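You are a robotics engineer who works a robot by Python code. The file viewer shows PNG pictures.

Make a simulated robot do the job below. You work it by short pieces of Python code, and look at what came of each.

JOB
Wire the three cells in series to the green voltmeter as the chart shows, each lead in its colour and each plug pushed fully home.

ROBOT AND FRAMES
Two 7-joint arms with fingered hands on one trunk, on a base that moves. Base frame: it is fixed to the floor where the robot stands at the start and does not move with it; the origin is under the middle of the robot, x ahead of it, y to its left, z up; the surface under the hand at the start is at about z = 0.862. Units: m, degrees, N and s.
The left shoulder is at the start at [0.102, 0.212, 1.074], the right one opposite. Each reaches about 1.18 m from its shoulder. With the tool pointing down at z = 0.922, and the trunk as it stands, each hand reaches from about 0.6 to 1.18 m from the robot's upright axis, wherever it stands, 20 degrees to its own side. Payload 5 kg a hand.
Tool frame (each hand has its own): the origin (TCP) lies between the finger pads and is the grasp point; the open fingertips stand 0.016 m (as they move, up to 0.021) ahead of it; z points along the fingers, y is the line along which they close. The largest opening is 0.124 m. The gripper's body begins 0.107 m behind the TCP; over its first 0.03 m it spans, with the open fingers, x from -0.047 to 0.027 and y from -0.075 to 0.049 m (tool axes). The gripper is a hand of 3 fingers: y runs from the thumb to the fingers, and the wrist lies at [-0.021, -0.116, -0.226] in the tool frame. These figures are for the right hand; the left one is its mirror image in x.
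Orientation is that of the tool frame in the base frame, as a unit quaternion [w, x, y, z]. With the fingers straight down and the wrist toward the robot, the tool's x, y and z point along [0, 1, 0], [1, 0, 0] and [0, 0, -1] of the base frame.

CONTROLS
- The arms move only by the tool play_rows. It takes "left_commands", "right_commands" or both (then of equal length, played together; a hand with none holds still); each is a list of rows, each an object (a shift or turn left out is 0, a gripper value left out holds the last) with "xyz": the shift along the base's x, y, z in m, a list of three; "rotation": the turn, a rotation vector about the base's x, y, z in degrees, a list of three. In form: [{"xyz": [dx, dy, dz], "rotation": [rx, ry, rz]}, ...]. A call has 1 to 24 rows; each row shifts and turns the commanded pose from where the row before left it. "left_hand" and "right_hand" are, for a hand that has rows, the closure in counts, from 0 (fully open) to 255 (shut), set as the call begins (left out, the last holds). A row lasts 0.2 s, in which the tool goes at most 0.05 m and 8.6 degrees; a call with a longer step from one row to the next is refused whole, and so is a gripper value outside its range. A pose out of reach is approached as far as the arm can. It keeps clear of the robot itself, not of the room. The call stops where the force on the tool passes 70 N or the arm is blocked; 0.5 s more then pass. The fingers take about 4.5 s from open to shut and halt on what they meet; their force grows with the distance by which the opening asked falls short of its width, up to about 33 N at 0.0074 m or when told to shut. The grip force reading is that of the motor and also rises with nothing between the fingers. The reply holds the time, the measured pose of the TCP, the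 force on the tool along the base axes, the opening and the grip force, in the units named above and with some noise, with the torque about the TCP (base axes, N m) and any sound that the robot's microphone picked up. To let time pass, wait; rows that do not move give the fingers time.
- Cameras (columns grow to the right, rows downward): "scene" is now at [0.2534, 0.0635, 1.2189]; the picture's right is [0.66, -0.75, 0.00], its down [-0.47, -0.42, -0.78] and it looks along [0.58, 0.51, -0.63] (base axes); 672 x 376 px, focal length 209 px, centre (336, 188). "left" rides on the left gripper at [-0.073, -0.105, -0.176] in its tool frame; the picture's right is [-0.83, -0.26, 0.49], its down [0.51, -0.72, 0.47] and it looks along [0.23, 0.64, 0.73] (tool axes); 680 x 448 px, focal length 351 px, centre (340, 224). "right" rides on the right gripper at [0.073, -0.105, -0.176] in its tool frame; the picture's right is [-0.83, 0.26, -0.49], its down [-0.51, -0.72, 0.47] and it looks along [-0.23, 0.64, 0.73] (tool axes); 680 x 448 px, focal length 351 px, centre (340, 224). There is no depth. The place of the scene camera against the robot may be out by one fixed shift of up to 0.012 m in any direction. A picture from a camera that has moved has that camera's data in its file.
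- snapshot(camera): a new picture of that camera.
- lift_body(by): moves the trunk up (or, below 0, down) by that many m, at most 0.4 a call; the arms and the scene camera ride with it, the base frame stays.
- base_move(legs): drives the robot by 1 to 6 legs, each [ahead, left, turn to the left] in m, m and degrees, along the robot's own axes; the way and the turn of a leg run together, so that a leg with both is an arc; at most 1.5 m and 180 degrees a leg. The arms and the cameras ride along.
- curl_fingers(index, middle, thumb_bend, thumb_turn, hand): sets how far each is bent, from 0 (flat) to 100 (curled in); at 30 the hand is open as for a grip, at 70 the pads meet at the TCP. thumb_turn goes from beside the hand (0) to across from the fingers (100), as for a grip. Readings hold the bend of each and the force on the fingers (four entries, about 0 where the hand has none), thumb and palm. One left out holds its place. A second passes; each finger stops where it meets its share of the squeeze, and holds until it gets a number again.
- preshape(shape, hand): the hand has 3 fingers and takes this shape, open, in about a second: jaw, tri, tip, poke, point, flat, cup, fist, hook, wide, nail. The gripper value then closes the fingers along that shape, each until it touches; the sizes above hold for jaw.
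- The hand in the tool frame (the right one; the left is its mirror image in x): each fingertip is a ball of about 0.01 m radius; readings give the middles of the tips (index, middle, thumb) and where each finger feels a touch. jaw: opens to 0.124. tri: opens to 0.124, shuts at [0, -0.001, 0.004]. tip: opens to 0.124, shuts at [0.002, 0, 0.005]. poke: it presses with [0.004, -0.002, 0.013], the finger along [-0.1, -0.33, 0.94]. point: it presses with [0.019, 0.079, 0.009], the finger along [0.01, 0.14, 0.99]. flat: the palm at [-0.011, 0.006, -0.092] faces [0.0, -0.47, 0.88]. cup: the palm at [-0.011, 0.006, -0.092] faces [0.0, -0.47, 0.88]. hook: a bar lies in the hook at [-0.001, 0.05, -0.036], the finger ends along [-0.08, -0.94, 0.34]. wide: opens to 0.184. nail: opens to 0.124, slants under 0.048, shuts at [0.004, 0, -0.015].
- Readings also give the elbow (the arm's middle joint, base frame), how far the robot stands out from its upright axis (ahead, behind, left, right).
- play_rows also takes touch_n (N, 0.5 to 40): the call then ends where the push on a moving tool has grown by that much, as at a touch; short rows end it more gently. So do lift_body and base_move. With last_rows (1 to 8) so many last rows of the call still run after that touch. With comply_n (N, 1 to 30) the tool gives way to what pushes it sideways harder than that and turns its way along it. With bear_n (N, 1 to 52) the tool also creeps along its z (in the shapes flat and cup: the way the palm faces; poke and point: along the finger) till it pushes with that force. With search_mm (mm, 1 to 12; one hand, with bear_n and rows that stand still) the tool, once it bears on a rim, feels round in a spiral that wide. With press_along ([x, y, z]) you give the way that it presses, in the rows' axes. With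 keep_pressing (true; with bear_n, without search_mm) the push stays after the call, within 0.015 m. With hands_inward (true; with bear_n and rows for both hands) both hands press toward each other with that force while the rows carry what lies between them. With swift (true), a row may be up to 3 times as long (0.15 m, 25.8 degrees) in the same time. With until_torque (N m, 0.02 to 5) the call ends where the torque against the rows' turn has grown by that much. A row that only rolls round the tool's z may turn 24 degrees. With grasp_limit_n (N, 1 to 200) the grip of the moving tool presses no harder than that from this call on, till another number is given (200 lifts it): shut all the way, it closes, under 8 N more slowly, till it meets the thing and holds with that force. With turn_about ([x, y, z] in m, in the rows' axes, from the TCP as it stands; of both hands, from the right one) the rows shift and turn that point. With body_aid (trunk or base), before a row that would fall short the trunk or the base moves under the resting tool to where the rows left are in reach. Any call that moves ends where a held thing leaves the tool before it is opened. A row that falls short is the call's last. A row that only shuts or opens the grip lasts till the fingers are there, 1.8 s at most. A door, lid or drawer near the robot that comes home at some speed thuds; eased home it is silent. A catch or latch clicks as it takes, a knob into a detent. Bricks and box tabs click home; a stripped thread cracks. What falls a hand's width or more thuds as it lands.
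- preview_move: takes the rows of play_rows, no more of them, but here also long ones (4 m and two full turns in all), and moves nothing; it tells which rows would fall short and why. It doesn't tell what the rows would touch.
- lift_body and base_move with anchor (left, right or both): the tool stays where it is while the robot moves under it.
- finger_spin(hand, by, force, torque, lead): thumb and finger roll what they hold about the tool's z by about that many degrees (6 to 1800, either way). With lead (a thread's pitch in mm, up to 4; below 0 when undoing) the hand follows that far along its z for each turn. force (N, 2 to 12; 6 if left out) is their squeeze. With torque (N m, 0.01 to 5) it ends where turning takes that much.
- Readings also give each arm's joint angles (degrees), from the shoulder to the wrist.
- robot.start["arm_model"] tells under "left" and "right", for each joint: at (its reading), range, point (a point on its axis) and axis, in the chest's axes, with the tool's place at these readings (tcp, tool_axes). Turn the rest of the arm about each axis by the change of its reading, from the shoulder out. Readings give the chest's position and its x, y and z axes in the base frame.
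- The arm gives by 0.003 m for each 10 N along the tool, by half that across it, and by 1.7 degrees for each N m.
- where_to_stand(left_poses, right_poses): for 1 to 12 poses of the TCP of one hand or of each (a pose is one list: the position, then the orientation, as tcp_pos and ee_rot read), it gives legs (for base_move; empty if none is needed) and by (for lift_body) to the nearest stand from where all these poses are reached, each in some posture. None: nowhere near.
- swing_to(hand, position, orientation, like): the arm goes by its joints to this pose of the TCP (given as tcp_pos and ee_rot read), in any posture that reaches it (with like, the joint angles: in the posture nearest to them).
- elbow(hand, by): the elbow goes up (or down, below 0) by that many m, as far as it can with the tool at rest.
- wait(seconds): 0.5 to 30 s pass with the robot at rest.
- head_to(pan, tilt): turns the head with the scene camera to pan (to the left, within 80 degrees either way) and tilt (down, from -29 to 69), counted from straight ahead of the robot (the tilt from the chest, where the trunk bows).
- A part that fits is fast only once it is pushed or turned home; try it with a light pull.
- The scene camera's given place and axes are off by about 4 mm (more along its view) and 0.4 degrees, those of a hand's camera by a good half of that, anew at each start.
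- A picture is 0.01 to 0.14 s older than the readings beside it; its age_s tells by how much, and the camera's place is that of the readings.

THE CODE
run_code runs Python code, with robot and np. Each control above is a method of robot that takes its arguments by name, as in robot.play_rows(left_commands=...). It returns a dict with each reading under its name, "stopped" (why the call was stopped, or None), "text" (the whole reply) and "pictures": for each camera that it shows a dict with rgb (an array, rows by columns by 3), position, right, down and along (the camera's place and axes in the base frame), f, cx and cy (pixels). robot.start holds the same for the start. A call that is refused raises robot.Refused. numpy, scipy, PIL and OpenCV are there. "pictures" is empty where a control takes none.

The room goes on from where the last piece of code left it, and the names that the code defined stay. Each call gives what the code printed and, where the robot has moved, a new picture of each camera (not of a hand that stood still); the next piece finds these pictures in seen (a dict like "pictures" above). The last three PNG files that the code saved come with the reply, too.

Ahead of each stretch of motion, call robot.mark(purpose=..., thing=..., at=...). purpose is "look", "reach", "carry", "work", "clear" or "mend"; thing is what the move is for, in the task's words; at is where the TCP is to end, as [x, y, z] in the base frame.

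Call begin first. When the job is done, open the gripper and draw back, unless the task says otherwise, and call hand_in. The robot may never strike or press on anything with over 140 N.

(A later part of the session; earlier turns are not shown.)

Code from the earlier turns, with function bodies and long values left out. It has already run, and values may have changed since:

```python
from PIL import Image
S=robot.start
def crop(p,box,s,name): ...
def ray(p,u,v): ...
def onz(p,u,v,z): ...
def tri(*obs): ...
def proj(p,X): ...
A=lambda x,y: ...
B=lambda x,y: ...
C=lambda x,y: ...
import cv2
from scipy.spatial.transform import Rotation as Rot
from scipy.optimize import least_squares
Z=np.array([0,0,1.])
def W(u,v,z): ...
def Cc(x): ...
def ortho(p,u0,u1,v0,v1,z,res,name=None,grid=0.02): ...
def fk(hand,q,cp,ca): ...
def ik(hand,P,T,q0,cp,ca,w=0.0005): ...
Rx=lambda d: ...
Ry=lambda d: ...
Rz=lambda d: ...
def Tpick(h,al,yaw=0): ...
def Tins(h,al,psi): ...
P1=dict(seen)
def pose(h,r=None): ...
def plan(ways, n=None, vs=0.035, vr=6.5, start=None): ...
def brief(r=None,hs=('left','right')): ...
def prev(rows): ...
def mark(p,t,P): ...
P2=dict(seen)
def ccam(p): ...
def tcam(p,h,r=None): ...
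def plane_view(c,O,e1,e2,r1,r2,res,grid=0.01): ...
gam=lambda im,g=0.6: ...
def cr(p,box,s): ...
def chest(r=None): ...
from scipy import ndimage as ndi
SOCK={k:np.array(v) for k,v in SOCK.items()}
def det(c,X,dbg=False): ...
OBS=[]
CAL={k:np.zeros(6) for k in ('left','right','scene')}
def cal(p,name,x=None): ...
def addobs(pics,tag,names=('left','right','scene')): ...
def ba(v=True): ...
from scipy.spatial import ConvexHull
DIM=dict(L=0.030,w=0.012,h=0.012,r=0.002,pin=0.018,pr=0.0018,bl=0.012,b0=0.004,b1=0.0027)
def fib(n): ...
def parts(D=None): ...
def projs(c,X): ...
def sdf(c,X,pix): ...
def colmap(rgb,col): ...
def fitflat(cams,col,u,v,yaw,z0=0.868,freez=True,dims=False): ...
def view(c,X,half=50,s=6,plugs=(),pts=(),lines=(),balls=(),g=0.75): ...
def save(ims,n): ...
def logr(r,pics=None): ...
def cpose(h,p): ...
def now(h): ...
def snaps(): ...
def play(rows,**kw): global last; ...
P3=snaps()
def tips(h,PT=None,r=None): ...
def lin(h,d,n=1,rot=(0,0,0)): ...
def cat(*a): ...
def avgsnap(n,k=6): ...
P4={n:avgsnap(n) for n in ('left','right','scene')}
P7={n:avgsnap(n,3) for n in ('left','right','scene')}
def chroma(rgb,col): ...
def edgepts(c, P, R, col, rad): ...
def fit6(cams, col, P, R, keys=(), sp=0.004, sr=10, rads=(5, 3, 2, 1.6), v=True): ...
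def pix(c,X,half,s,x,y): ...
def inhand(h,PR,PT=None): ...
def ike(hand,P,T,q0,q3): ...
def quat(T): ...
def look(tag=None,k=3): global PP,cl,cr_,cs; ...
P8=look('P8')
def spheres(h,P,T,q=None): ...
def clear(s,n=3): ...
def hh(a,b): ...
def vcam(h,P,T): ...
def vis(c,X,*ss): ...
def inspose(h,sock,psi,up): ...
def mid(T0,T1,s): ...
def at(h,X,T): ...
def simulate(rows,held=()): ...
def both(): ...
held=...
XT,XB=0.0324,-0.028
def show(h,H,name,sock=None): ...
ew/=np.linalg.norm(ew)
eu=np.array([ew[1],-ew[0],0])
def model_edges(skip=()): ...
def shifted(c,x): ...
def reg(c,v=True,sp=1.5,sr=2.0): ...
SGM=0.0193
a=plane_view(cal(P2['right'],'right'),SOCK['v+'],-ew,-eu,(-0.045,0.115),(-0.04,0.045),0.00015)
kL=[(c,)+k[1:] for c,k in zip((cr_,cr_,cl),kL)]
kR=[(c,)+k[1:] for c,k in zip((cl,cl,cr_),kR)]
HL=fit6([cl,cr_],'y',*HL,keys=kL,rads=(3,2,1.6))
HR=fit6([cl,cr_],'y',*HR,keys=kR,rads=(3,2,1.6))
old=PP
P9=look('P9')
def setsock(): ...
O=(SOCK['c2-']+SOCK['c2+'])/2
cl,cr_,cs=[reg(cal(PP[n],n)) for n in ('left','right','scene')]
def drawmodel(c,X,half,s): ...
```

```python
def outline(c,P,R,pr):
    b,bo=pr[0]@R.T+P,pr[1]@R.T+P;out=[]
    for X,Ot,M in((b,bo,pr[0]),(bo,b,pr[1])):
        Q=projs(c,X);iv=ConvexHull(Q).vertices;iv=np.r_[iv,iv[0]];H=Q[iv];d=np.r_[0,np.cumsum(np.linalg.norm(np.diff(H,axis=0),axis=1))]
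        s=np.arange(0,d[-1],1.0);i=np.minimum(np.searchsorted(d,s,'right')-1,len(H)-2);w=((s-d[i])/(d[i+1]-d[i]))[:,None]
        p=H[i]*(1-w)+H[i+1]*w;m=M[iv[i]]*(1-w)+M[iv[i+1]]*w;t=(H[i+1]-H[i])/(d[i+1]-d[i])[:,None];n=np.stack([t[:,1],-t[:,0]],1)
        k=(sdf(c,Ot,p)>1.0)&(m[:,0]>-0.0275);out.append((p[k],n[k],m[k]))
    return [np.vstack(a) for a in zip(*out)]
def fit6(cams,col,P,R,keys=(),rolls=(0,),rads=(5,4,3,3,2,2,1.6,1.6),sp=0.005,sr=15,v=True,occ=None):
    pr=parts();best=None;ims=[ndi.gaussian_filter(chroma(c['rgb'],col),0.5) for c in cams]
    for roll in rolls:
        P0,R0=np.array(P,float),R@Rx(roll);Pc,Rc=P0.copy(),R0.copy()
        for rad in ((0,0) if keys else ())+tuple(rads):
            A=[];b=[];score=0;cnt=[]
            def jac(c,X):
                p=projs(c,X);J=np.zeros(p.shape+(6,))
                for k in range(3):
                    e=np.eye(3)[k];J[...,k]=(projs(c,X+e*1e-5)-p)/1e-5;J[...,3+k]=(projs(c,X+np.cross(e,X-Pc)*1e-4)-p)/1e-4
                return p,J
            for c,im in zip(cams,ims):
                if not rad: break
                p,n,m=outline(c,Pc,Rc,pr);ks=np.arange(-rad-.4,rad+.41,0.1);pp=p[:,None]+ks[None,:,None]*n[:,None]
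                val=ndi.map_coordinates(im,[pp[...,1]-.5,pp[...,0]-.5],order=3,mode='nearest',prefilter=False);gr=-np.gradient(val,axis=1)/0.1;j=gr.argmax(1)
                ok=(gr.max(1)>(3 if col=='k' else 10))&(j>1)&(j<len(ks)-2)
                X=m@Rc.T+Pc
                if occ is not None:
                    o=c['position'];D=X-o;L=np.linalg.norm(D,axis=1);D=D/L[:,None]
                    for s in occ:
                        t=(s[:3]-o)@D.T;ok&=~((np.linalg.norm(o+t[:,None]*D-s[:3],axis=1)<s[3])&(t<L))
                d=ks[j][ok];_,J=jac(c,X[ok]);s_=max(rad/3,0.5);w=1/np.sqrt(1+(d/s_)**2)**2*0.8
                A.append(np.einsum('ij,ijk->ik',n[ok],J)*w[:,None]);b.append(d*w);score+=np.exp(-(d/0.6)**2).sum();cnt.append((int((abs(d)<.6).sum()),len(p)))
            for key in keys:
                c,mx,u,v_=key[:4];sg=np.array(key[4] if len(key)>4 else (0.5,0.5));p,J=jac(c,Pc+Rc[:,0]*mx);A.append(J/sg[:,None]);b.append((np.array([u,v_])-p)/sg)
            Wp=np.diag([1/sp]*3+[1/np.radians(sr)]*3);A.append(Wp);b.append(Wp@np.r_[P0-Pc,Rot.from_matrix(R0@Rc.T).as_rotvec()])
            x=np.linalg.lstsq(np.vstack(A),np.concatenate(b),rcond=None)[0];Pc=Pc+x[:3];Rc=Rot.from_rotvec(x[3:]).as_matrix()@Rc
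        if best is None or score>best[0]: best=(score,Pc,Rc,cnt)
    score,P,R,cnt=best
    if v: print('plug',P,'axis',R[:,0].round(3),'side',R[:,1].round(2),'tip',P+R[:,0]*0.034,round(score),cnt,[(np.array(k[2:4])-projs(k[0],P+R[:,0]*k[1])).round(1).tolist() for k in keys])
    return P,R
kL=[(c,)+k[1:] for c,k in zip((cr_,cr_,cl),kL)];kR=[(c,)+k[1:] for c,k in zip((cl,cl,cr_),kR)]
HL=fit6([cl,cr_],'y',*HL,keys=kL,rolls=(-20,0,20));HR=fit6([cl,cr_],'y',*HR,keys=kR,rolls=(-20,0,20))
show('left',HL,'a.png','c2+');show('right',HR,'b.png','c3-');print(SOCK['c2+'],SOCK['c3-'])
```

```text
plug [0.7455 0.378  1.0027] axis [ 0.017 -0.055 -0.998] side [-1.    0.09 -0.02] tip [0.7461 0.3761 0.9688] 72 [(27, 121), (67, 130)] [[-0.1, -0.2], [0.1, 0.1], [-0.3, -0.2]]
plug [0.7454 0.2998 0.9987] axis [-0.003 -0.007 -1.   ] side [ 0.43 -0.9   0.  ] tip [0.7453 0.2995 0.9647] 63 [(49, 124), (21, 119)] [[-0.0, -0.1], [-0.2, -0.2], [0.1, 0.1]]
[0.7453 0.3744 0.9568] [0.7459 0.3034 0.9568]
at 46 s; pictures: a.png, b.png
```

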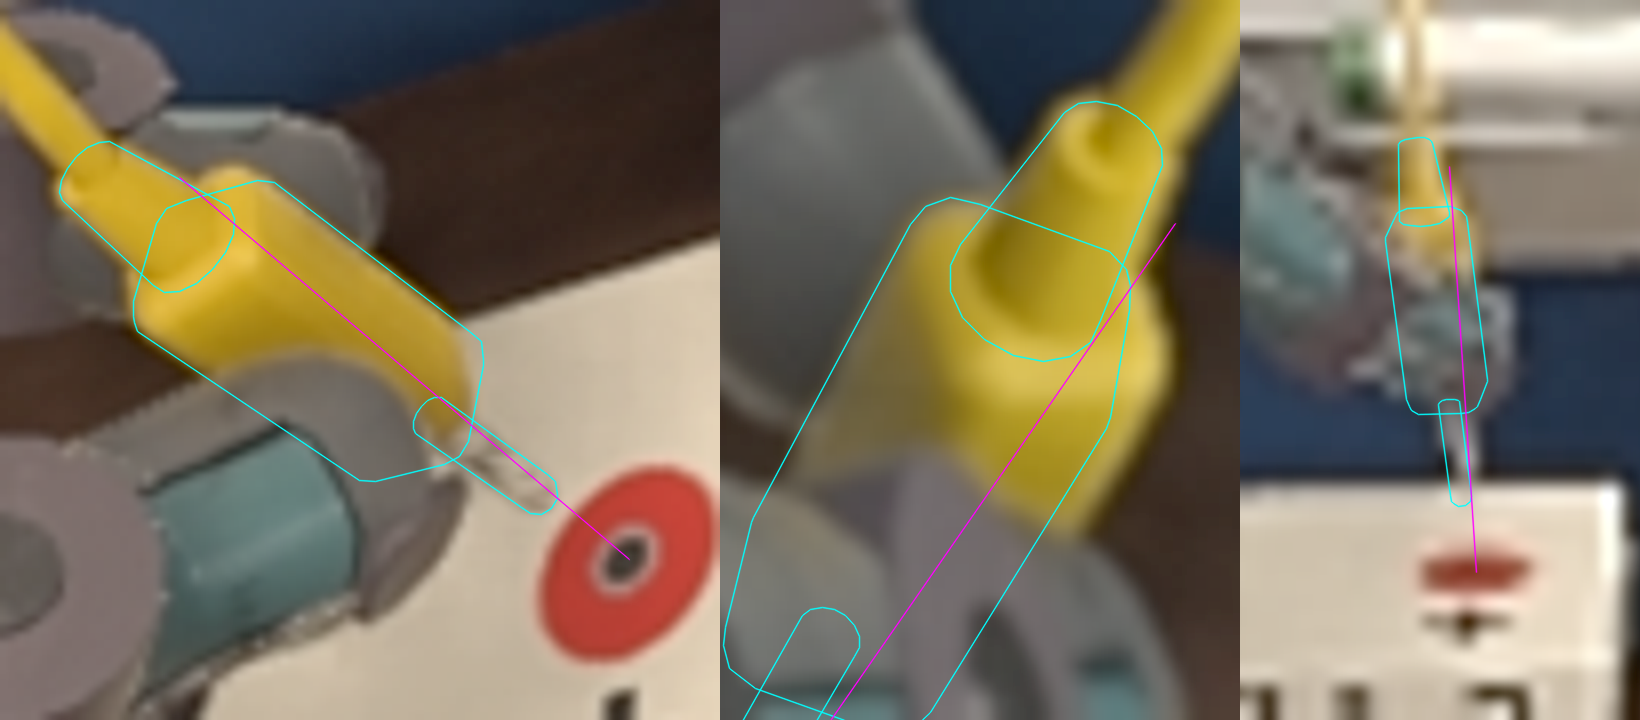

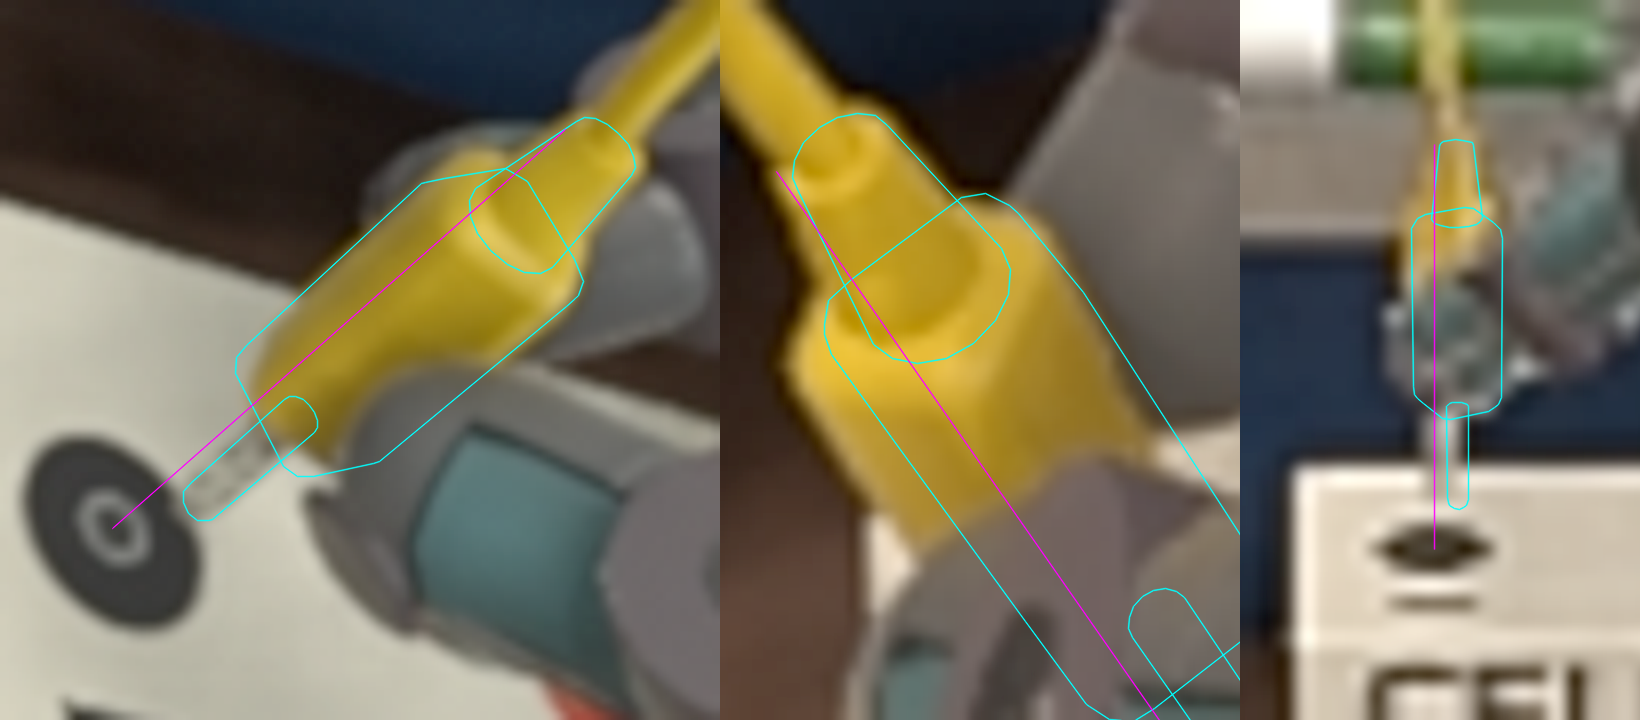

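```python
MP=dict(Ou=O[0]*1e3,Ov=O[1]*1e3,Oz=O[2]*1e3,yaw=9.2,mu=-14.1,mv=-87.8,mz=-65.7,rd=9.2,sg=19.3,sw=1.3,sl=6.4,zs=0.,lb=32.2,lw=50.1,zl=-0.3,sp=125.,s2=27.,s3=70.)
def build(M):
    ew=np.array([-M['yaw']*1e-3,1,0]);ew/=np.linalg.norm(ew);eu=np.array([ew[1],-ew[0],0]);O=np.array([M['Ou'],M['Ov'],M['Oz']]);K={}
    for i,n in enumerate(('c1','c2','c3')):
        K[n+'-']=O+ew*((1-i)*M['sp']+M['s2']);K[n+'+']=O+ew*((1-i)*M['sp']-M['s2'])
    K['v+']=K['c3+']+[M['mu'],M['mv'],M['mz']];K['v-']=K['v+']-ew*M['s3']
    t=np.arange(40)*np.pi/20;d=np.outer(np.cos(t),eu)+np.outer(np.sin(t),ew);X=[];N=[]
    def seg(c,e,ts,n): X.append(c+np.outer(ts,e));N.append(np.tile(n,(len(ts),1)))
    for k,Y in K.items():
        X.append(Y+d*M['rd']);N.append(-d);c=Y-eu*M['sg']+Z*M['zs']
        for s in(-1,1):
            if k[-1]=='-': seg(c+s*eu*M['sw'],ew,np.linspace(-4.5,4.5,8),-s*eu);seg(c+s*ew*M['sl'],eu,[0,0,0],-s*ew)
            else: seg(c+s*eu*M['sw'],ew,[-5,-4.3,-3.6,3.6,4.3,5],-s*eu);seg(c+s*ew*M['sw'],eu,[-5,-4.3,-3.6,3.6,4.3,5],-s*ew)
    for n in('c1','c2','c3'):
        c=(K[n+'-']+K[n+'+'])/2+Z*M['zl'];seg(c+eu*M['lb'],ew,np.linspace(-45,45,16),eu)
        for s in(-1,1): seg(c+s*ew*M['lw'],eu,np.linspace(-27,27,4),s*ew)
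    return np.vstack(X)*1e-3,np.vstack(N),{k:v*1e-3 for k,v in K.items()}
def model_edges(): return build(MP)[:2]
def edgeobs(c,rad=1.5):
    X,N=model_edges();g=c['rgb'][...,1].astype(float);H,Wd=g.shape
    fr=(X-c['position'])@c['along']>0.05
    p=projs(c,X);t=projs(c,X+np.cross(Z,N)*1e-4)-p;t/=np.linalg.norm(t,axis=1)[:,None];n=np.stack([t[:,1],-t[:,0]],1)
    n*=np.sign(((projs(c,X+N*1e-4)-p)*n).sum(1))[:,None]
    ks=np.arange(-rad,rad+.01,0.05);pp=p[:,None]+ks[None,:,None]*n[:,None]
    val=ndi.map_coordinates(g,[pp[...,1]-.5,pp[...,0]-.5],order=3,mode='nearest');gr=-np.gradient(val,axis=1)/0.05;j=gr.argmax(1);ar=np.arange(len(j))
    ok=fr&(gr.max(1)>22)&(j>0)&(j<len(ks)-1)&(p[:,0]>5)&(p[:,0]<Wd-5)&(p[:,1]>5)&(p[:,1]<H-5)&(val.max(1)>120)
    return np.where(ok)[0],pp[ar,j][ok],n[ok]
EO=[]
def addE(tag,Pn,names):
    for n in names:
        c=reg(cal(Pn[n],n),False);e=edgeobs(c)
        if len(e[0])>25: EO.append((tag,n,Pn[n])+e)
addE('S',S['pictures'],('left',));addE('P1',P1,('left','right','scene'));addE('P2',P2,('left','right'));addE('P3',P3,('right',));addE('P4',P4,('right',));addE('P7',P7,('left','right'));addE('P8',P8,('left',));addE('P9',P9,('left','right','scene'))
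def ba2(intr=False,sn=0.0,apply=False):
    cn=list(CAL);mk=list(MP);ne=len(EO)
    def f(x,det=False):
        X=build(dict(zip(mk,x[24:24+len(mk)])))[0];o=[];ds=[]
        for j,(tag,n,p,ix,e,nn) in enumerate(EO):
            i=cn.index(n);y=x[8*i:8*i+8];c=cal(p,n,y[:6]*1e-3);c['position']=c['position']+x[-3*ne:][3*j:3*j+3]*1e-3
            q=(projs(c,X[ix])-[c['cx'],c['cy']])/c['f'];q=q*(1+y[6]*1e-3+y[7]*1e-3*(q**2).sum(1))[:,None]*c['f']+[c['cx'],c['cy']]
            d=((q-e)*nn).sum(1);o.append(d/0.35);ds.append((tag,n,len(d),round(float(np.median(abs(d))),2),x[-3*ne:][3*j:3*j+3].round(1).tolist()))
            o.append(x[-3*ne:][3*j:3*j+3]/(2 if tag=='S' else max(sn,0.01)))
        for i,n in enumerate(cn):
            y=x[8*i:8*i+8];o+=[y[:3]/(8 if n=='scene' else 2),y[3:6]/(7 if n=='scene' else 4),y[6:]/(20 if intr else 0.01)]
        o.append((x[24:24+len(mk)]-np.array(list(MP.values())))/3)
        return ds if det else np.concatenate(o)
    x=np.r_[np.concatenate([np.r_[CAL[n]*1e3,0,0] for n in cn]),list(MP.values()),np.zeros(3*ne)]
    isd=np.concatenate([np.r_[np.ones(len(e[3])),0,0,0] for e in EO]+[np.zeros(24+len(mk))])>0
    for it in range(6):
        r0=f(x);J=np.stack([(f(x+np.eye(len(x))[k]*1e-3)-r0)/1e-3 for k in range(len(x))],1);w=np.where(isd,1/np.sqrt(1+(r0/1.5)**2),1)
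        x=x-np.linalg.lstsq(J*w[:,None],r0*w,rcond=None)[0]
    r0=f(x);print('cost',np.log1p((r0/1.5)**2).sum().round(1))
    for i,n in enumerate(cn): print(n,x[8*i:8*i+8].round(1))
    print(dict(zip(mk,x[24:24+len(mk)].round(1).tolist())));print(f(x,True))
    if apply:
        for i,n in enumerate(cn): CAL[n]=x[8*i:8*i+6]*1e-3
        MP.update(zip(mk,x[24:24+len(mk)]));SOCK.update(build(MP)[2])
ba2();ba2(True);ba2(False,1.0);ba2(True,1.0)
```

```text
cost 1629.3
left [-1.3 -0.2  1.7 -2.8 -3.6 -0.7 -0.  -0. ]
right [ 1.8 -2.9 -0.1 -6.  -1.9 -0.3 -0.   0. ]
scene [  1.2   2.1  -8.2  -6.9 -10.1   3.7  -0.   -0. ]
{'Ou': 743.9, 'Ov': 400.9, 'Oz': 957.5, 'yaw': 9.7, 'mu': -14.1, 'mv': -87.6, 'mz': -65.7, 'rd': 9.1, 'sg': 18.8, 'sw': 1.4, 'sl': 6.5, 'zs': -0.0, 'lb': 33.0, 'lw': 50.1, 'zl': -0.4, 'sp': 125.2, 's2': 27.0, 's3': 69.9}
[('S', 'left', 487, 0.12, [-1.3, 0.2, -0.0]), ('P1', 'left', 69, 0.32, [0.0, -0.0, 0.0]), ('P1', 'right', 369, 0.09, [-0.0, -0.0, -0.0]), ('P1', 'scene', 540, 0.12, [0.0, 0.0, 0.0]), ('P2', 'left', 424, 0.33, [0.0, -0.0, 0.0]), ('P2', 'right', 168, 0.24, [-0.0, -0.0, -0.0]), ('P3', 'right', 126, 0.31, [-0.0, -0.0, 0.0]), ('P4', 'right', 105, 0.36, [0.0, 0.0, -0.0]), ('P7', 'left', 424, 0.55, [-0.0, 0.0, -0.0]), ('P7', 'right', 370, 0.16, [0.0, 0.0, 0.0]), ('P8', 'left', 128, 2.01, [-0.0, -0.0, -0.0]), ('P9', 'left', 147, 0.18, [0.0, 0.0, -0.0]), ('P9', 'right', 134, 0.22, [-0.0, -0.0, -0.0]), ('P9', 'scene', 553, 0.11, [-0.0, -0.0, -0.0])]
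cost 1385.7
left [  0.7  -0.6  10.6  -5.5 -11.4  -0.  -24.   -5.2]
right [ 1.6 -2.5  2.3 -3.7 -2.2  0.1 -6.8  3.5]
scene [-0.7  2.9 -3.1 -5.8 -8.   3.7 -6.6 -8.7]
{'Ou': 744.6, 'Ov': 401.4, 'Oz': 957.1, 'yaw': 10.9, 'mu': -14.5, 'mv': -87.8, 'mz': -65.7, 'rd': 9.1, 'sg': 18.7, 'sw': 1.4, 'sl': 6.6, 'zs': -0.2, 'lb': 33.0, 'lw': 50.1, 'zl': -0.3, 'sp': 125.2, 's2': 27.0, 's3': 70.1}
[('S', 'left', 487, 0.09, [-0.9, -0.6, 0.1]), ('P1', 'left', 69, 0.22, [0.0, -0.0, 0.0]), ('P1', 'right', 369, 0.1, [-0.0, -0.0, -0.0]), ('P1', 'scene', 540, 0.11, [0.0, 0.0, 0.0]), ('P2', 'left', 424, 0.36, [0.0, -0.0, 0.0]), ('P2', 'right', 168, 0.24, [-0.0, -0.0, -0.0]), ('P3', 'right', 126, 0.22, [-0.0, -0.0, 0.0]), ('P4', 'right', 105, 0.42, [0.0, 0.0, -0.0]), ('P7', 'left', 424, 0.6, [-0.0, 0.0, -0.0]), ('P7', 'right', 370, 0.17, [0.0, 0.0, 0.0]), ('P8', 'left', 128, 0.43, [-0.0, -0.0, -0.0]), ('P9', 'left', 147, 0.43, [-0.0, 0.0, -0.0]), ('P9', 'right', 134, 0.28, [-0.0, 0.0, -0.0]), ('P9', 'scene', 553, 0.11, [-0.0, -0.0, -0.0])]
cost 542.3
left [-0.7 -0.9  0.2 -5.5 -2.9  0.   0.  -0. ]
right [ 1.2 -2.1  0.6 -7.1  0.3  0.5 -0.   0. ]
scene [-0.3  2.6 -8.4 -7.  -6.5  4.8 -0.  -0. ]
{'Ou': 743.2, 'Ov': 399.9, 'Oz': 957.5, 'yaw': 9.1, 'mu': -14.3, 'mv': -87.8, 'mz': -65.9, 'rd': 9.1, 'sg': 18.8, 'sw': 1.4, 'sl': 6.6, 'zs': -0.0, 'lb': 32.9, 'lw': 50.0, 'zl': -0.3, 'sp': 124.9, 's2': 27.0, 's3': 69.9}
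[('S', 'left', 487, 0.08, [-0.1, -0.7, -0.9]), ('P1', 'left', 69, 0.16, [0.4, -0.6, 1.0]), ('P1', 'right', 369, 0.09, [0.2, -0.1, 0.0]), ('P1', 'scene', 540, 0.11, [0.1, 0.0, -0.0]), ('P2', 'left', 424, 0.17, [0.1, -0.5, 0.7]), ('P2', 'right', 168, 0.19, [0.5, -0.4, -0.8]), ('P3', 'right', 126, 0.1, [-0.4, -1.0, -0.1]), ('P4', 'right', 105, 0.12, [-0.1, 1.0, -0.1]), ('P7', 'left', 424, 0.15, [-0.4, 0.8, -0.1]), ('P7', 'right', 370, 0.1, [-0.2, 0.1, 1.3]), ('P8', 'left', 128, 0.27, [0.1, 1.1, -1.4]), ('P9', 'left', 147, 0.12, [-0.1, 0.7, -0.0]), ('P9', 'right', 134, 0.22, [0.2, -0.8, -0.3]), ('P9', 'scene', 553, 0.11, [-0.2, -0.0, 0.1])]
cost 540.2
left [-0.5 -0.8 -0.7 -5.3 -3.3  0.1  2.5 -0.6]
right [ 1.4 -1.9  1.1 -6.6 -0.3  0.5 -2.5  1.1]
scene [-0.4  2.2 -3.3 -7.6 -6.4  4.8 -7.5 -6.8]
{'Ou': 743.2, 'Ov': 399.9, 'Oz': 957.5, 'yaw': 9.1, 'mu': -14.3, 'mv': -87.8, 'mz': -66.0, 'rd': 9.1, 'sg': 18.9, 'sw': 1.4, 'sl': 6.6, 'zs': -0.0, 'lb': 32.9, 'lw': 50.0, 'zl': -0.3, 'sp': 124.9, 's2': 27.0, 's3': 69.9}
[('S', 'left', 487, 0.09, [-0.2, -0.7, -0.8]), ('P1', 'left', 69, 0.16, [0.4, -0.7, 1.1]), ('P1', 'right', 369, 0.09, [0.5, -0.2, -0.2]), ('P1', 'scene', 540, 0.11, [0.1, 0.0, -0.1]), ('P2', 'left', 424, 0.17, [-0.0, -0.4, 0.8]), ('P2', 'right', 168, 0.19, [0.5, -0.5, -0.8]), ('P3', 'right', 126, 0.1, [-0.5, -1.0, -0.1]), ('P4', 'right', 105, 0.13, [-0.2, 1.0, -0.2]), ('P7', 'left', 424, 0.15, [-0.6, 0.8, 0.1]), ('P7', 'right', 370, 0.1, [-0.1, 0.0, 1.2]), ('P8', 'left', 128, 0.26, [0.3, 1.3, -1.5]), ('P9', 'left', 147, 0.11, [-0.0, 0.7, -0.1]), ('P9', 'right', 134, 0.23, [0.2, -0.8, -0.2]), ('P9', 'scene', 553, 0.12, [-0.2, -0.0, 0.1])]
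at 46 s; pictures: none, as the robot has not moved
```

```python
ba2(False,0.8,True)
cl,cr_,cs=[reg(cal(PP[n],n),sp=0.9,sr=1.5) for n in ('left','right','scene')]
DIM.update(bl=0.0115,b0=0.0038,b1=0.0026)
kL=[(c,)+k[1:] for c,k in zip((cr_,cr_,cl),kL)];kR=[(c,)+k[1:] for c,k in zip((cl,cl,cr_),kR)]
print([k[1:] for k in kL+kR])
HL=fit6([cl,cr_],'y',HL[0],held('left')[1],keys=kL,rads=(3,2,2,1.6,1.6));HR=fit6([cl,cr_],'y',HR[0],held('right')[1],keys=kR,rads=(3,2,2,1.6,1.6))
show('left',HL,'a.png','c2+');show('right',HR,'b.png','c3-');print(SOCK['c2+'],SOCK['c3-'])
def gridv(c,x0,y0,w,h,s,g=0.8):
    im=np.ascontiguousarray(gam(cr(c,(x0,y0,x0+w,y0+h),s),g))
    for x in range((x0//10+1)*10,x0+w,10): cv2.line(im,((x-x0)*s,0),((x-x0)*s,10),(0,255,255),1);cv2.putText(im,str(x),((x-x0)*s+2,20),0,0.4,(0,255,255),1)
    for y in range((y0//10+1)*10,y0+h,10): cv2.line(im,(0,(y-y0)*s),(10,(y-y0)*s),(0,255,255),1);cv2.putText(im,str(y),(12,(y-y0)*s+4),0,0.4,(0,255,255),1)
    return im
save([gridv(cl,400,295,100,90,9),gridv(cr_,285,245,80,90,9)],'c.png')
```

```text
cost 544.4
left [-0.8 -1.   0.2 -5.5 -2.9 -0.1  0.  -0. ]
right [ 1.3 -2.2  0.7 -7.   0.2  0.4 -0.   0. ]
scene [-0.2  2.5 -8.3 -7.  -6.6  4.7 -0.  -0. ]
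{'Ou': 743.3, 'Ov': 399.9, 'Oz': 957.5, 'yaw': 9.3, 'mu': -14.3, 'mv': -87.8, 'mz': -65.9, 'rd': 9.1, 'sg': 18.8, 'sw': 1.4, 'sl': 6.6, 'zs': -0.0, 'lb': 32.9, 'lw': 50.0, 'zl': -0.3, 'sp': 124.9, 's2': 27.0, 's3': 69.9}
[('S', 'left', 487, 0.08, [-0.1, -0.7, -0.9]), ('P1', 'left', 69, 0.15, [0.4, -0.6, 1.0]), ('P1', 'right', 369, 0.09, [0.2, -0.1, 0.0]), ('P1', 'scene', 540, 0.11, [0.1, 0.0, -0.0]), ('P2', 'left', 424, 0.17, [0.2, -0.4, 0.7]), ('P2', 'right', 168, 0.2, [0.5, -0.4, -0.8]), ('P3', 'right', 126, 0.1, [-0.4, -1.0, -0.1]), ('P4', 'right', 105, 0.12, [-0.0, 0.9, -0.1]), ('P7', 'left', 424, 0.15, [-0.4, 0.8, -0.1]), ('P7', 'right', 370, 0.1, [-0.2, 0.1, 1.3]), ('P8', 'left', 128, 0.27, [0.0, 1.1, -1.4]), ('P9', 'left', 147, 0.12, [-0.1, 0.6, -0.0]), ('P9', 'right', 134, 0.22, [0.2, -0.7, -0.3]), ('P9', 'scene', 553, 0.11, [-0.2, -0.0, 0.1])]
reg [-0.1  0.6 -0.  -0.3  0.3  0.7] n 148 inl 140 mad 0.1
reg [-0.1 -0.5 -0.2 -0.4 -0.5 -0.9] n 134 inl 120 mad 0.2
reg [-0.1 -0.   0.2  0.2  0.2 -0.1] n 568 inl 510 mad 0.11
[(0.0324, 245.16666666666669, 345.5), (-0.028, 189.33333333333334, 305.6666666666667), (-0.028, 363.5, 270.0), (0.0324, 429.3333333333333, 357.5), (-0.028, 479.3333333333333, 313.3333333333333), (-0.028, 311.6666666666667, 270.3333333333333)]
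plug [0.7444 0.3767 1.0034] axis [ 0.016 -0.056 -0.998] side [-0.93 -0.38  0.01] tip [0.745  0.3748 0.9695] 64 [(10, 124), (64, 129)] [[-0.0, 0.1], [0.2, 0.3], [-0.0, -0.2]]
plug [0.7442 0.2983 0.9994] axis [-0.006 -0.008 -1.   ] side [ 0.92 -0.39 -0.  ] tip [0.744  0.2981 0.9654] 49 [(42, 127), (11, 123)] [[-0.1, 0.0], [-0.1, -0.1], [-0.1, 0.3]]
[0.7436 0.373  0.9575] [0.7442 0.302  0.9575]
at 46 s; pictures: a.png, b.png, c.png
```

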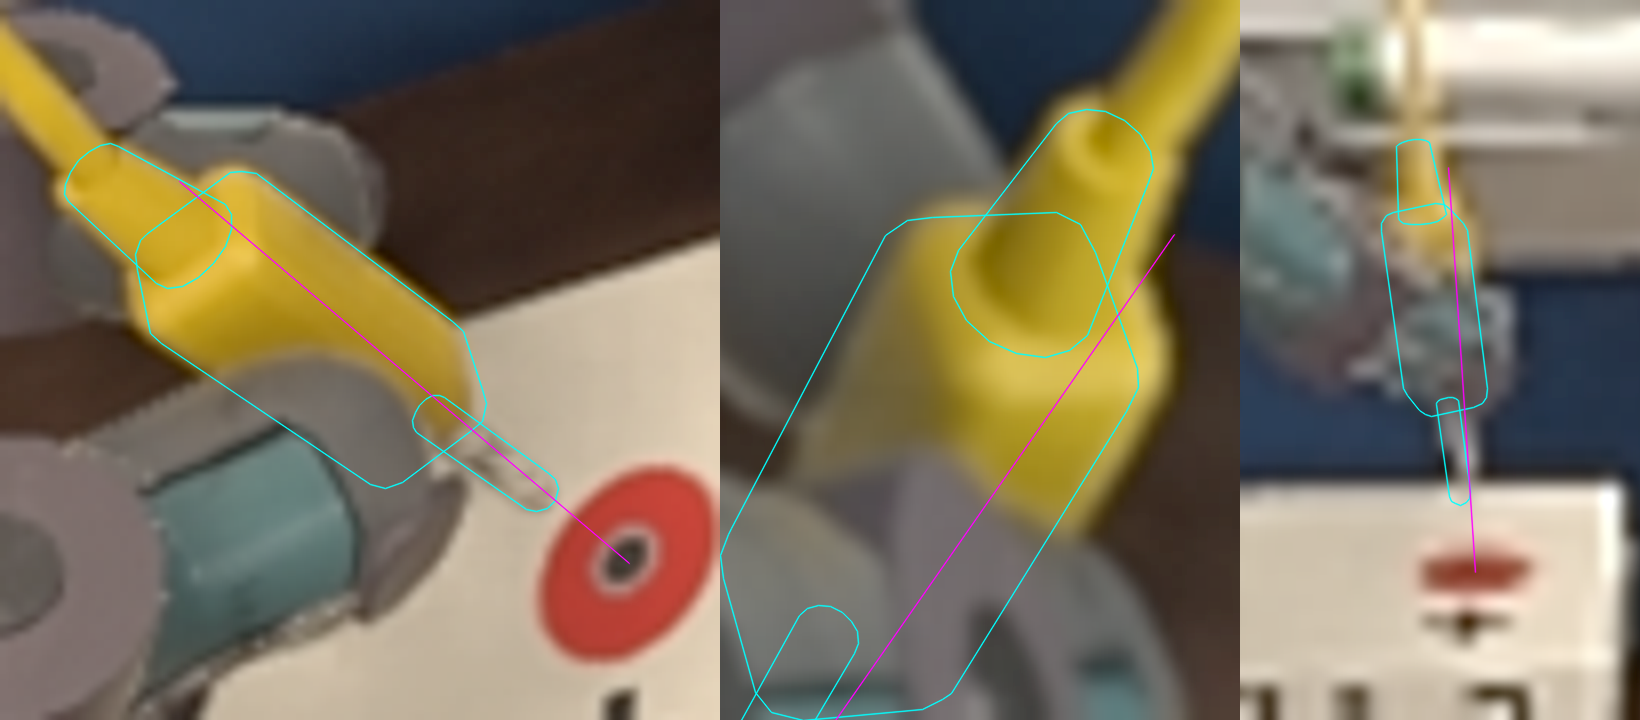

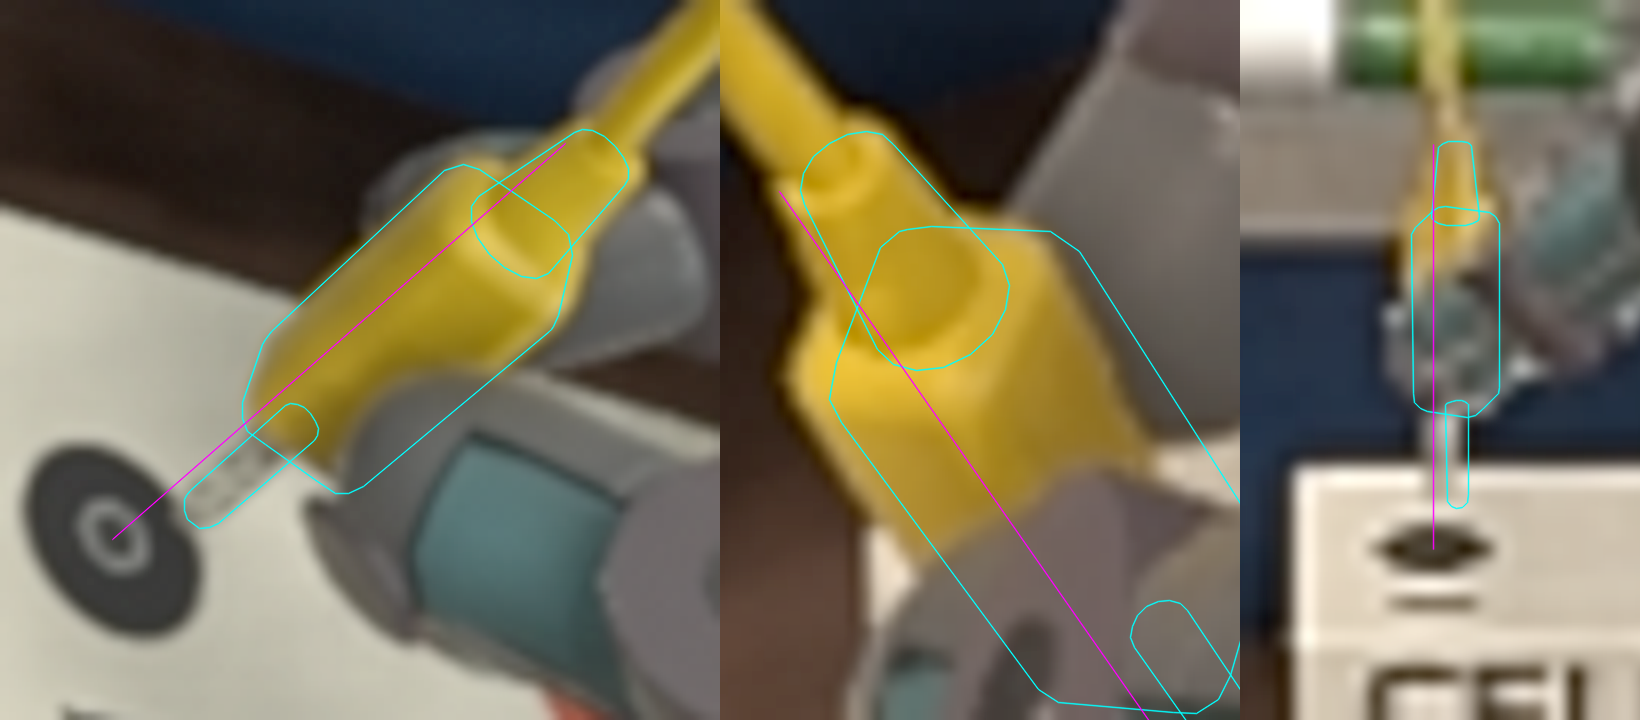

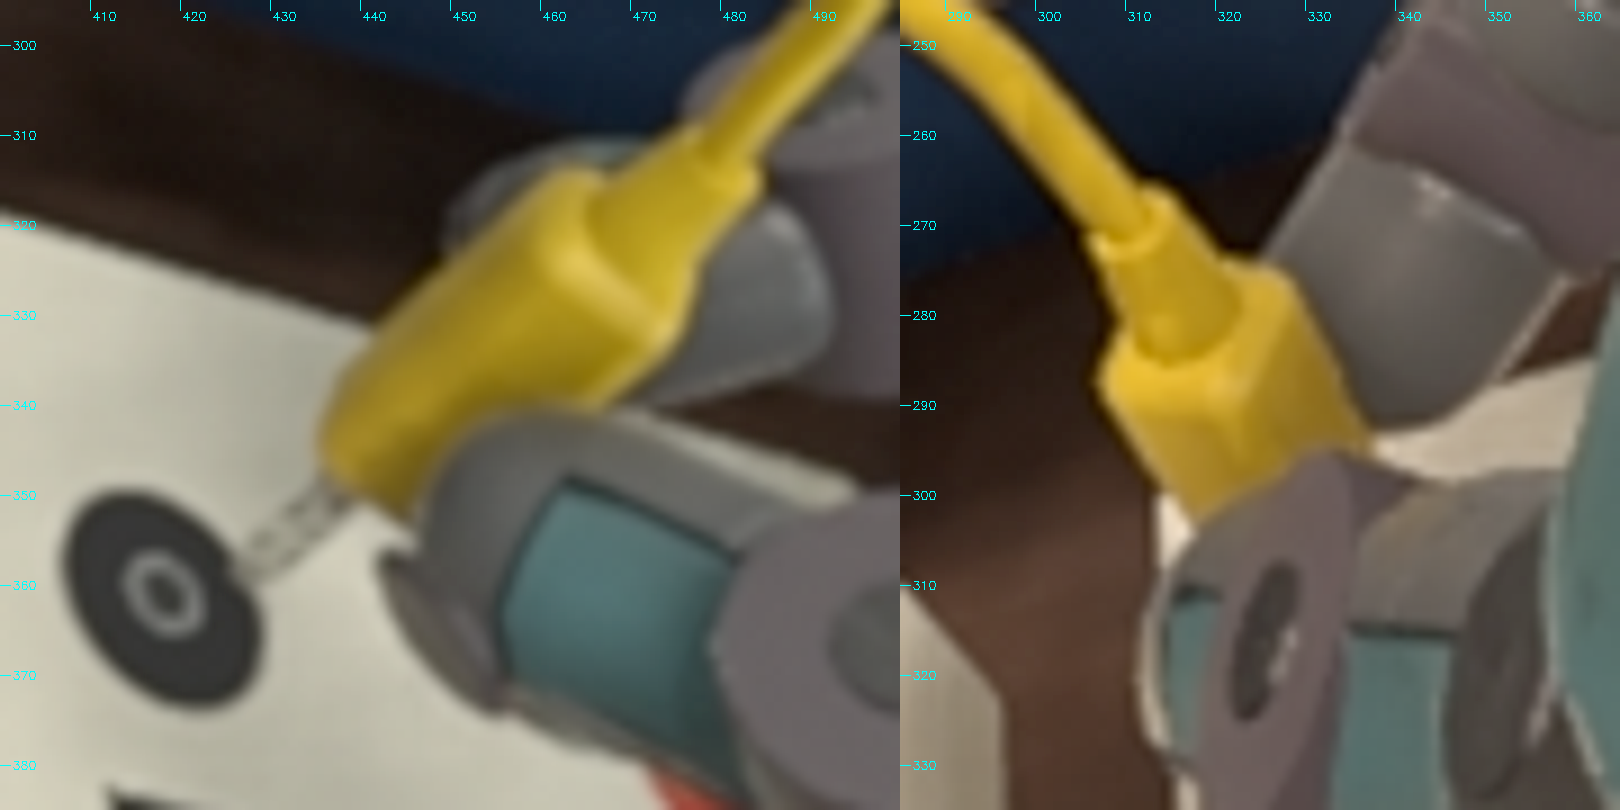

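```python
DIM.update(bl=0.012,b0=0.004,b1=0.0028,w=0.0122,h=0.0122,L=0.0322)
def occl(h):
    s=spheres(h,*now(h))[11:16].copy();return s
def fitheld(h,col,H0=None,cams=None,starts=((0,0),(6,0),(-6,0),(0,6),(0,-6)),keys=()):
    H0=H0 or held(h);out=[]
    import io,contextlib
    for a,b in starts:
        f=io.StringIO()
        with contextlib.redirect_stdout(f): H=fit6(cams or [cl,cr_],col,H0[0],H0[1]@Ry(a)@Rz(b),keys=keys,rads=(8,7,6,5,4,4,3,3,2,2,2,1.6,1.6,1.6),occ=occl(h))
        s=f.getvalue();out.append((int(s.split('] ')[4].split()[0]),s,H))
    out.sort(key=lambda x:-x[0])
    for o in out[:3]: print(h,o[1],end='')
    return out[0][2]
HL=fitheld('left','y',HL);HR=fitheld('right','y',HR)
show('left',HL,'a.png','c2+');show('right',HR,'b.png','c3-');print(SOCK['c2+'],SOCK['c3-'])
```

```text
left plug [0.7437 0.376  1.0055] axis [ 0.013 -0.073 -0.997] side [-0.89 -0.45  0.02] tip [0.7442 0.3735 0.9716] 109 [(52, 122), (73, 132)] []
left plug [0.7437 0.376  1.0055] axis [ 0.013 -0.073 -0.997] side [-0.89 -0.45  0.02] tip [0.7442 0.3735 0.9715] 109 [(50, 122), (74, 132)] []
left plug [0.7437 0.376  1.0055] axis [ 0.013 -0.073 -0.997] side [-0.89 -0.45  0.02] tip [0.7442 0.3735 0.9716] 108 [(52, 122), (71, 132)] []
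right plug [0.7433 0.2994 1.0022] axis [-0.024  0.014 -1.   ] side [ 0.88 -0.47 -0.03] tip [0.7425 0.2998 0.9682] 109 [(84, 131), (34, 122)] []
right plug [0.7432 0.2994 1.0022] axis [-0.027  0.017 -0.999] side [ 0.88 -0.47 -0.03] tip [0.7423 0.3    0.9682] 109 [(80, 132), (39, 123)] []
right plug [0.7432 0.2994 1.0022] axis [-0.025  0.015 -1.   ] side [ 0.88 -0.47 -0.03] tip [0.7424 0.2999 0.9682] 108 [(81, 131), (36, 122)] []
[0.7436 0.373  0.9575] [0.7442 0.302  0.9575]
at 46 s; pictures: a.png, b.png
```

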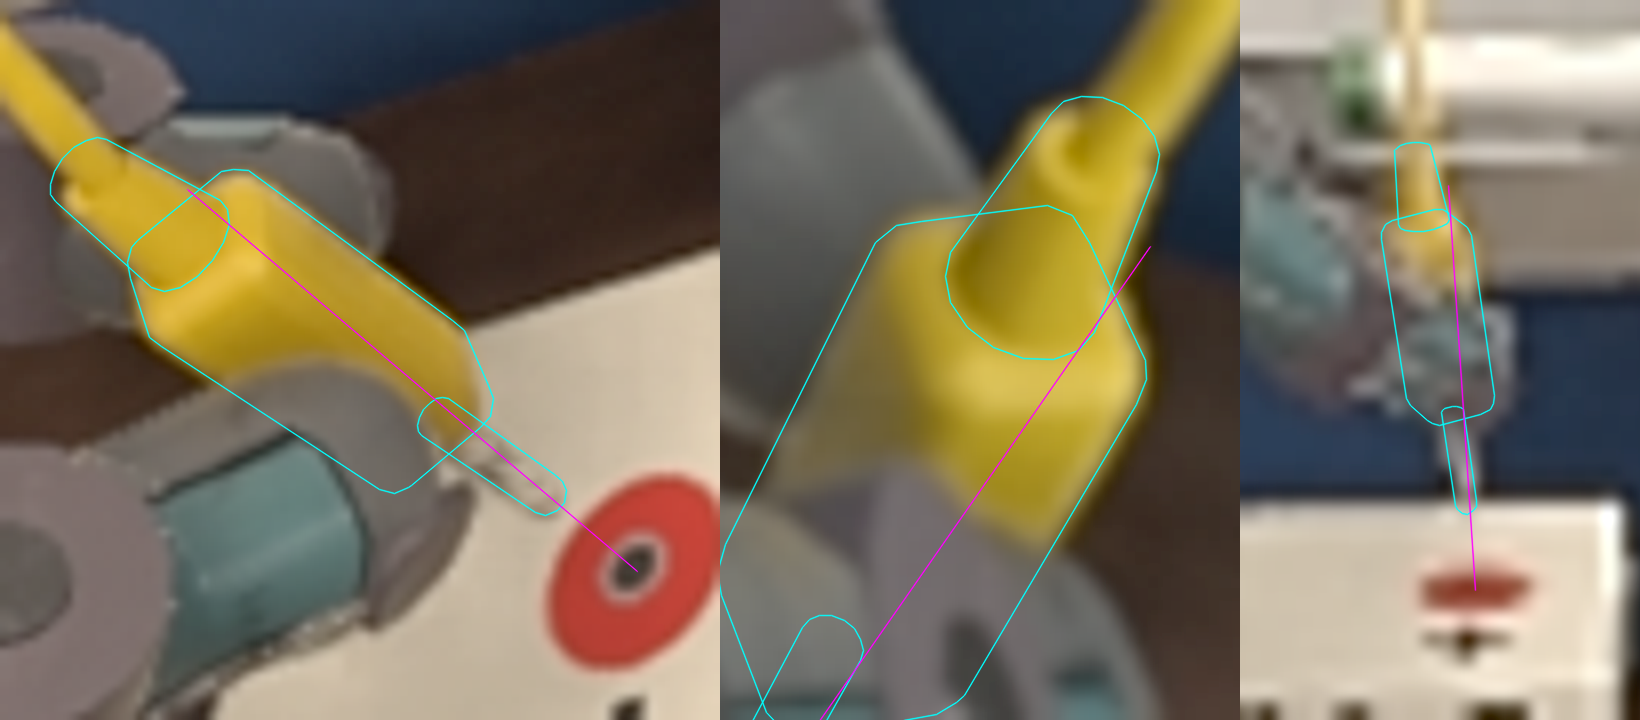

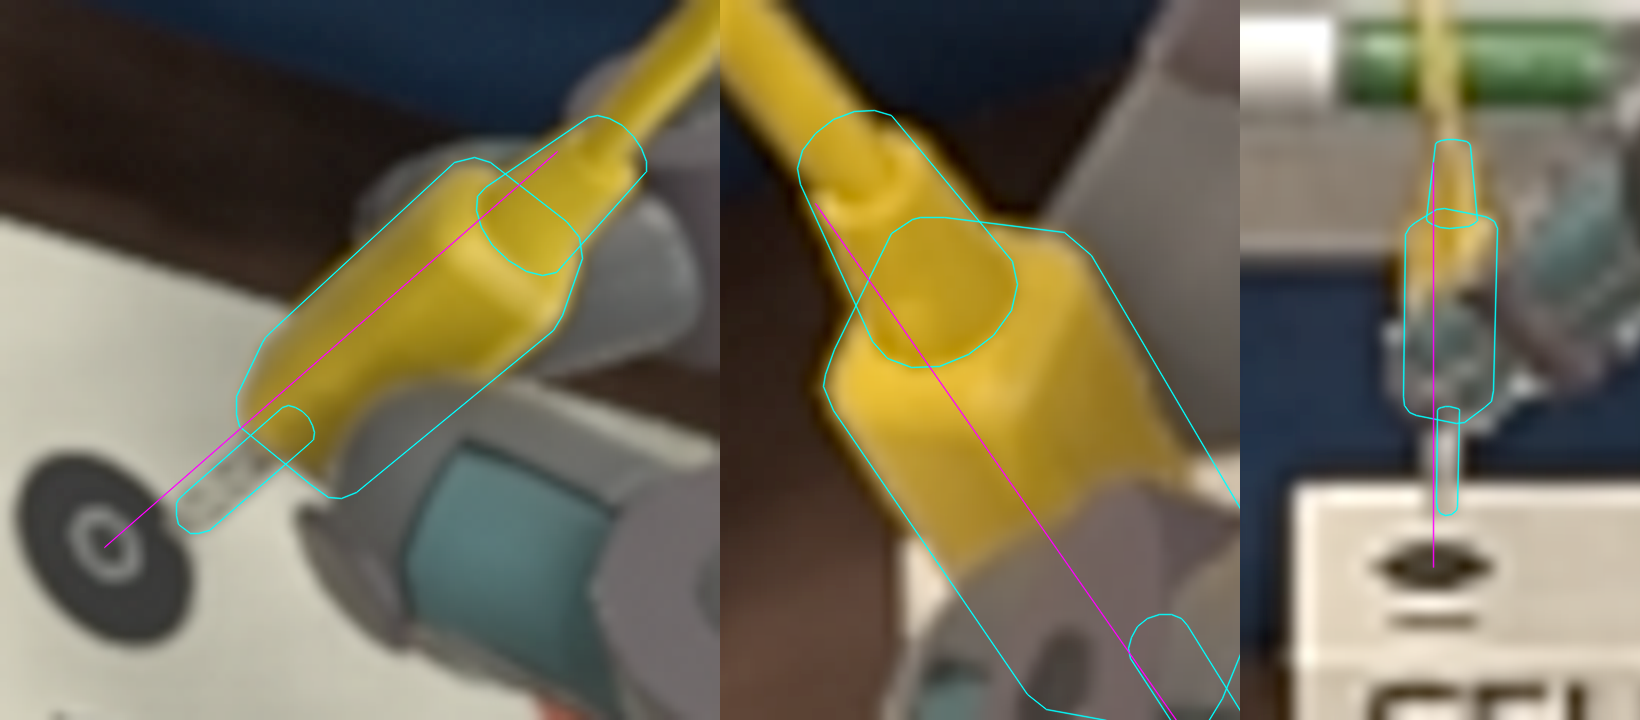

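```python
DIM.update(bl=0.010,b0=0.0039,b1=0.0028,w=0.012,h=0.012,L=0.032,r=0.0027,pr=0.002)
def outline(c,P,R,pr):
    b,bo=pr[0]@R.T+P,pr[1]@R.T+P;out=[]
    for X,Ot,M in((b,bo,pr[0]),(bo,b,pr[1])):
        Q=projs(c,X);iv=ConvexHull(Q).vertices;iv=np.r_[iv,iv[0]];H=Q[iv];d=np.r_[0,np.cumsum(np.linalg.norm(np.diff(H,axis=0),axis=1))]
        s=np.arange(0,d[-1],1.0);i=np.minimum(np.searchsorted(d,s,'right')-1,len(H)-2);w=((s-d[i])/(d[i+1]-d[i]))[:,None]
        p=H[i]*(1-w)+H[i+1]*w;m=M[iv[i]]*(1-w)+M[iv[i+1]]*w;t=(H[i+1]-H[i])/(d[i+1]-d[i])[:,None];n=np.stack([t[:,1],-t[:,0]],1)
        k=(sdf(c,Ot,p)>1.0)&(m[:,0]>-0.0255);out.append((p[k],n[k],m[k]))
    return [np.vstack(a) for a in zip(*out)]
def look(k=3):
    global PP,cl,cr_,cs
    PP={n:avgsnap(n,k) for n in ('left','right','scene')}
    cl,cr_,cs=[reg(cal(PP[n],n),sp=0.9,sr=1.5) for n in ('left','right','scene')]
    return PP
def align(h,H,sock,up,n=3,bias=(0,0,0),rot=True):
    P,T=now(h);a=H[1][:,0];tip=H[0]+a*0.034+bias
    ax=np.cross(a,-Z);rv=ax/np.linalg.norm(ax)*np.arccos(-a[2])*rot
    d=SOCK[sock]+[0,0,up]+Rot.from_rotvec(rv).apply(P-tip)-P
    print(h,'shift',(d*1e3).round(1),'turn',np.degrees(rv).round(1));return lin(h,d,n,np.degrees(rv))
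IH={'left':inhand('left',HL),'right':inhand('right',HR)};print(IH)
rows={**align('left',HL,'c2+',0.003),**align('right',HR,'c3-',0.003,bias=[0,0.0007,0])}
mark('carry','yellow lead',now('left')[0]-[0,0,0.011])
r=play(rows)
look();HL=fitheld('left','y',starts=((0,0),));HR=fitheld('right','y',starts=((0,0),))
show('left',HL,'a.png','c2+');show('right',HR,'b.png','c3-');print(SOCK['c2+'],SOCK['c3-'])
```

```text
{'left': (array([-0.003 ,  0.0025,  0.0071]), array([[ 0.7463, -0.0684,  0.662 ],
       [-0.0138, -0.9961, -0.0874],
       [ 0.6654,  0.056 , -0.7444]])), 'right': (array([0.006 , 0.0031, 0.0103]), array([[-0.771 , -0.0676, -0.6332],
       [ 0.0004,  0.9943, -0.1066],
       [ 0.6368, -0.0825, -0.7666]]))}
left shift [ -0.1  -3.2 -10.5] turn [ 4.2  0.7 -0. ]
right shift [ 0.9  2.  -7.7] turn [-0.8 -1.4  0. ]
t 46.7 stopped: None
  >> left_touch: [[-0.0025, 0.0068, 0.0038], -, [-0.0014, -0.0046, 0.004]]
  >> right_touch: [[0.003, 0.0072, 0.0047], -, [0.0032, -0.005, 0.0052]]
  >> left joints allow a turn about the tool's z of: [360.0, -100.0]
  >> right joints allow a turn about the tool's z of: [90.0, -360.0]
left P [0.7397 0.3788 0.9959] z [ 0.285 -0.689 -0.667] y [0.927 0.375 0.009] F [ 0.6 -0.2 -0.1] M [-0.03 -0.05 -0.01] w 0.0095 f 9.0 [7.4, 0.1, 0.0, 0.0, 7.2, 0.0]
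    tips [[-0.0028, 0.0149, 0.0049], [0.0118, -0.0032, -0.0707], [-0.0004, -0.0148, 0.0031]] q [124.5, 52.1, -80.1, 114.2, 50.3, -55.2, 112.2] elb [0.33 0.88 1.07]
right P [0.7391 0.2912 0.9975] z [ 0.286  0.717 -0.635] y [ 0.927 -0.374 -0.006] F [ 0.1  0.2 -0.2] M [0.01 0.01 0.01] w 0.0091 f 8.8 [7.8, 0.1, 0.0, 0.0, 7.5, 0.1]
    tips [[0.0033, 0.0141, 0.0045], [-0.0124, -0.0017, -0.071], [0.0012, -0.0135, 0.0026]] q [120.7, 46.0, -76.1, 113.6, 46.4, -58.1, 115.9] elb [ 0.35 -0.22  1.05]
reg [-0.7  0.7  0.4  0.2  0.7 -0.5] n 121 inl 116 mad 0.12
reg [-0.2 -0.3  0.2 -0.4 -0.5  0.6] n 104 inl 85 mad 0.18
reg [-0.1 -0.   0.2  0.2  0.2 -0. ] n 555 inl 499 mad 0.11
left plug [0.744  0.3725 0.9944] axis [ 0.007  0.021 -1.   ] side [-0.93 -0.38 -0.01] tip [0.7442 0.3733 0.9604] 109 [(48, 117), (76, 118)] []
right plug [0.7444 0.3021 0.9956] axis [-0.022  0.012 -1.   ] side [ 0.9  -0.43 -0.02] tip [0.7436 0.3025 0.9616] 124 [(96, 125), (51, 119)] []
[0.7436 0.373  0.9575] [0.7442 0.302  0.9575]
at 47 s; pictures: scene, right, left, a.png, b.png
```

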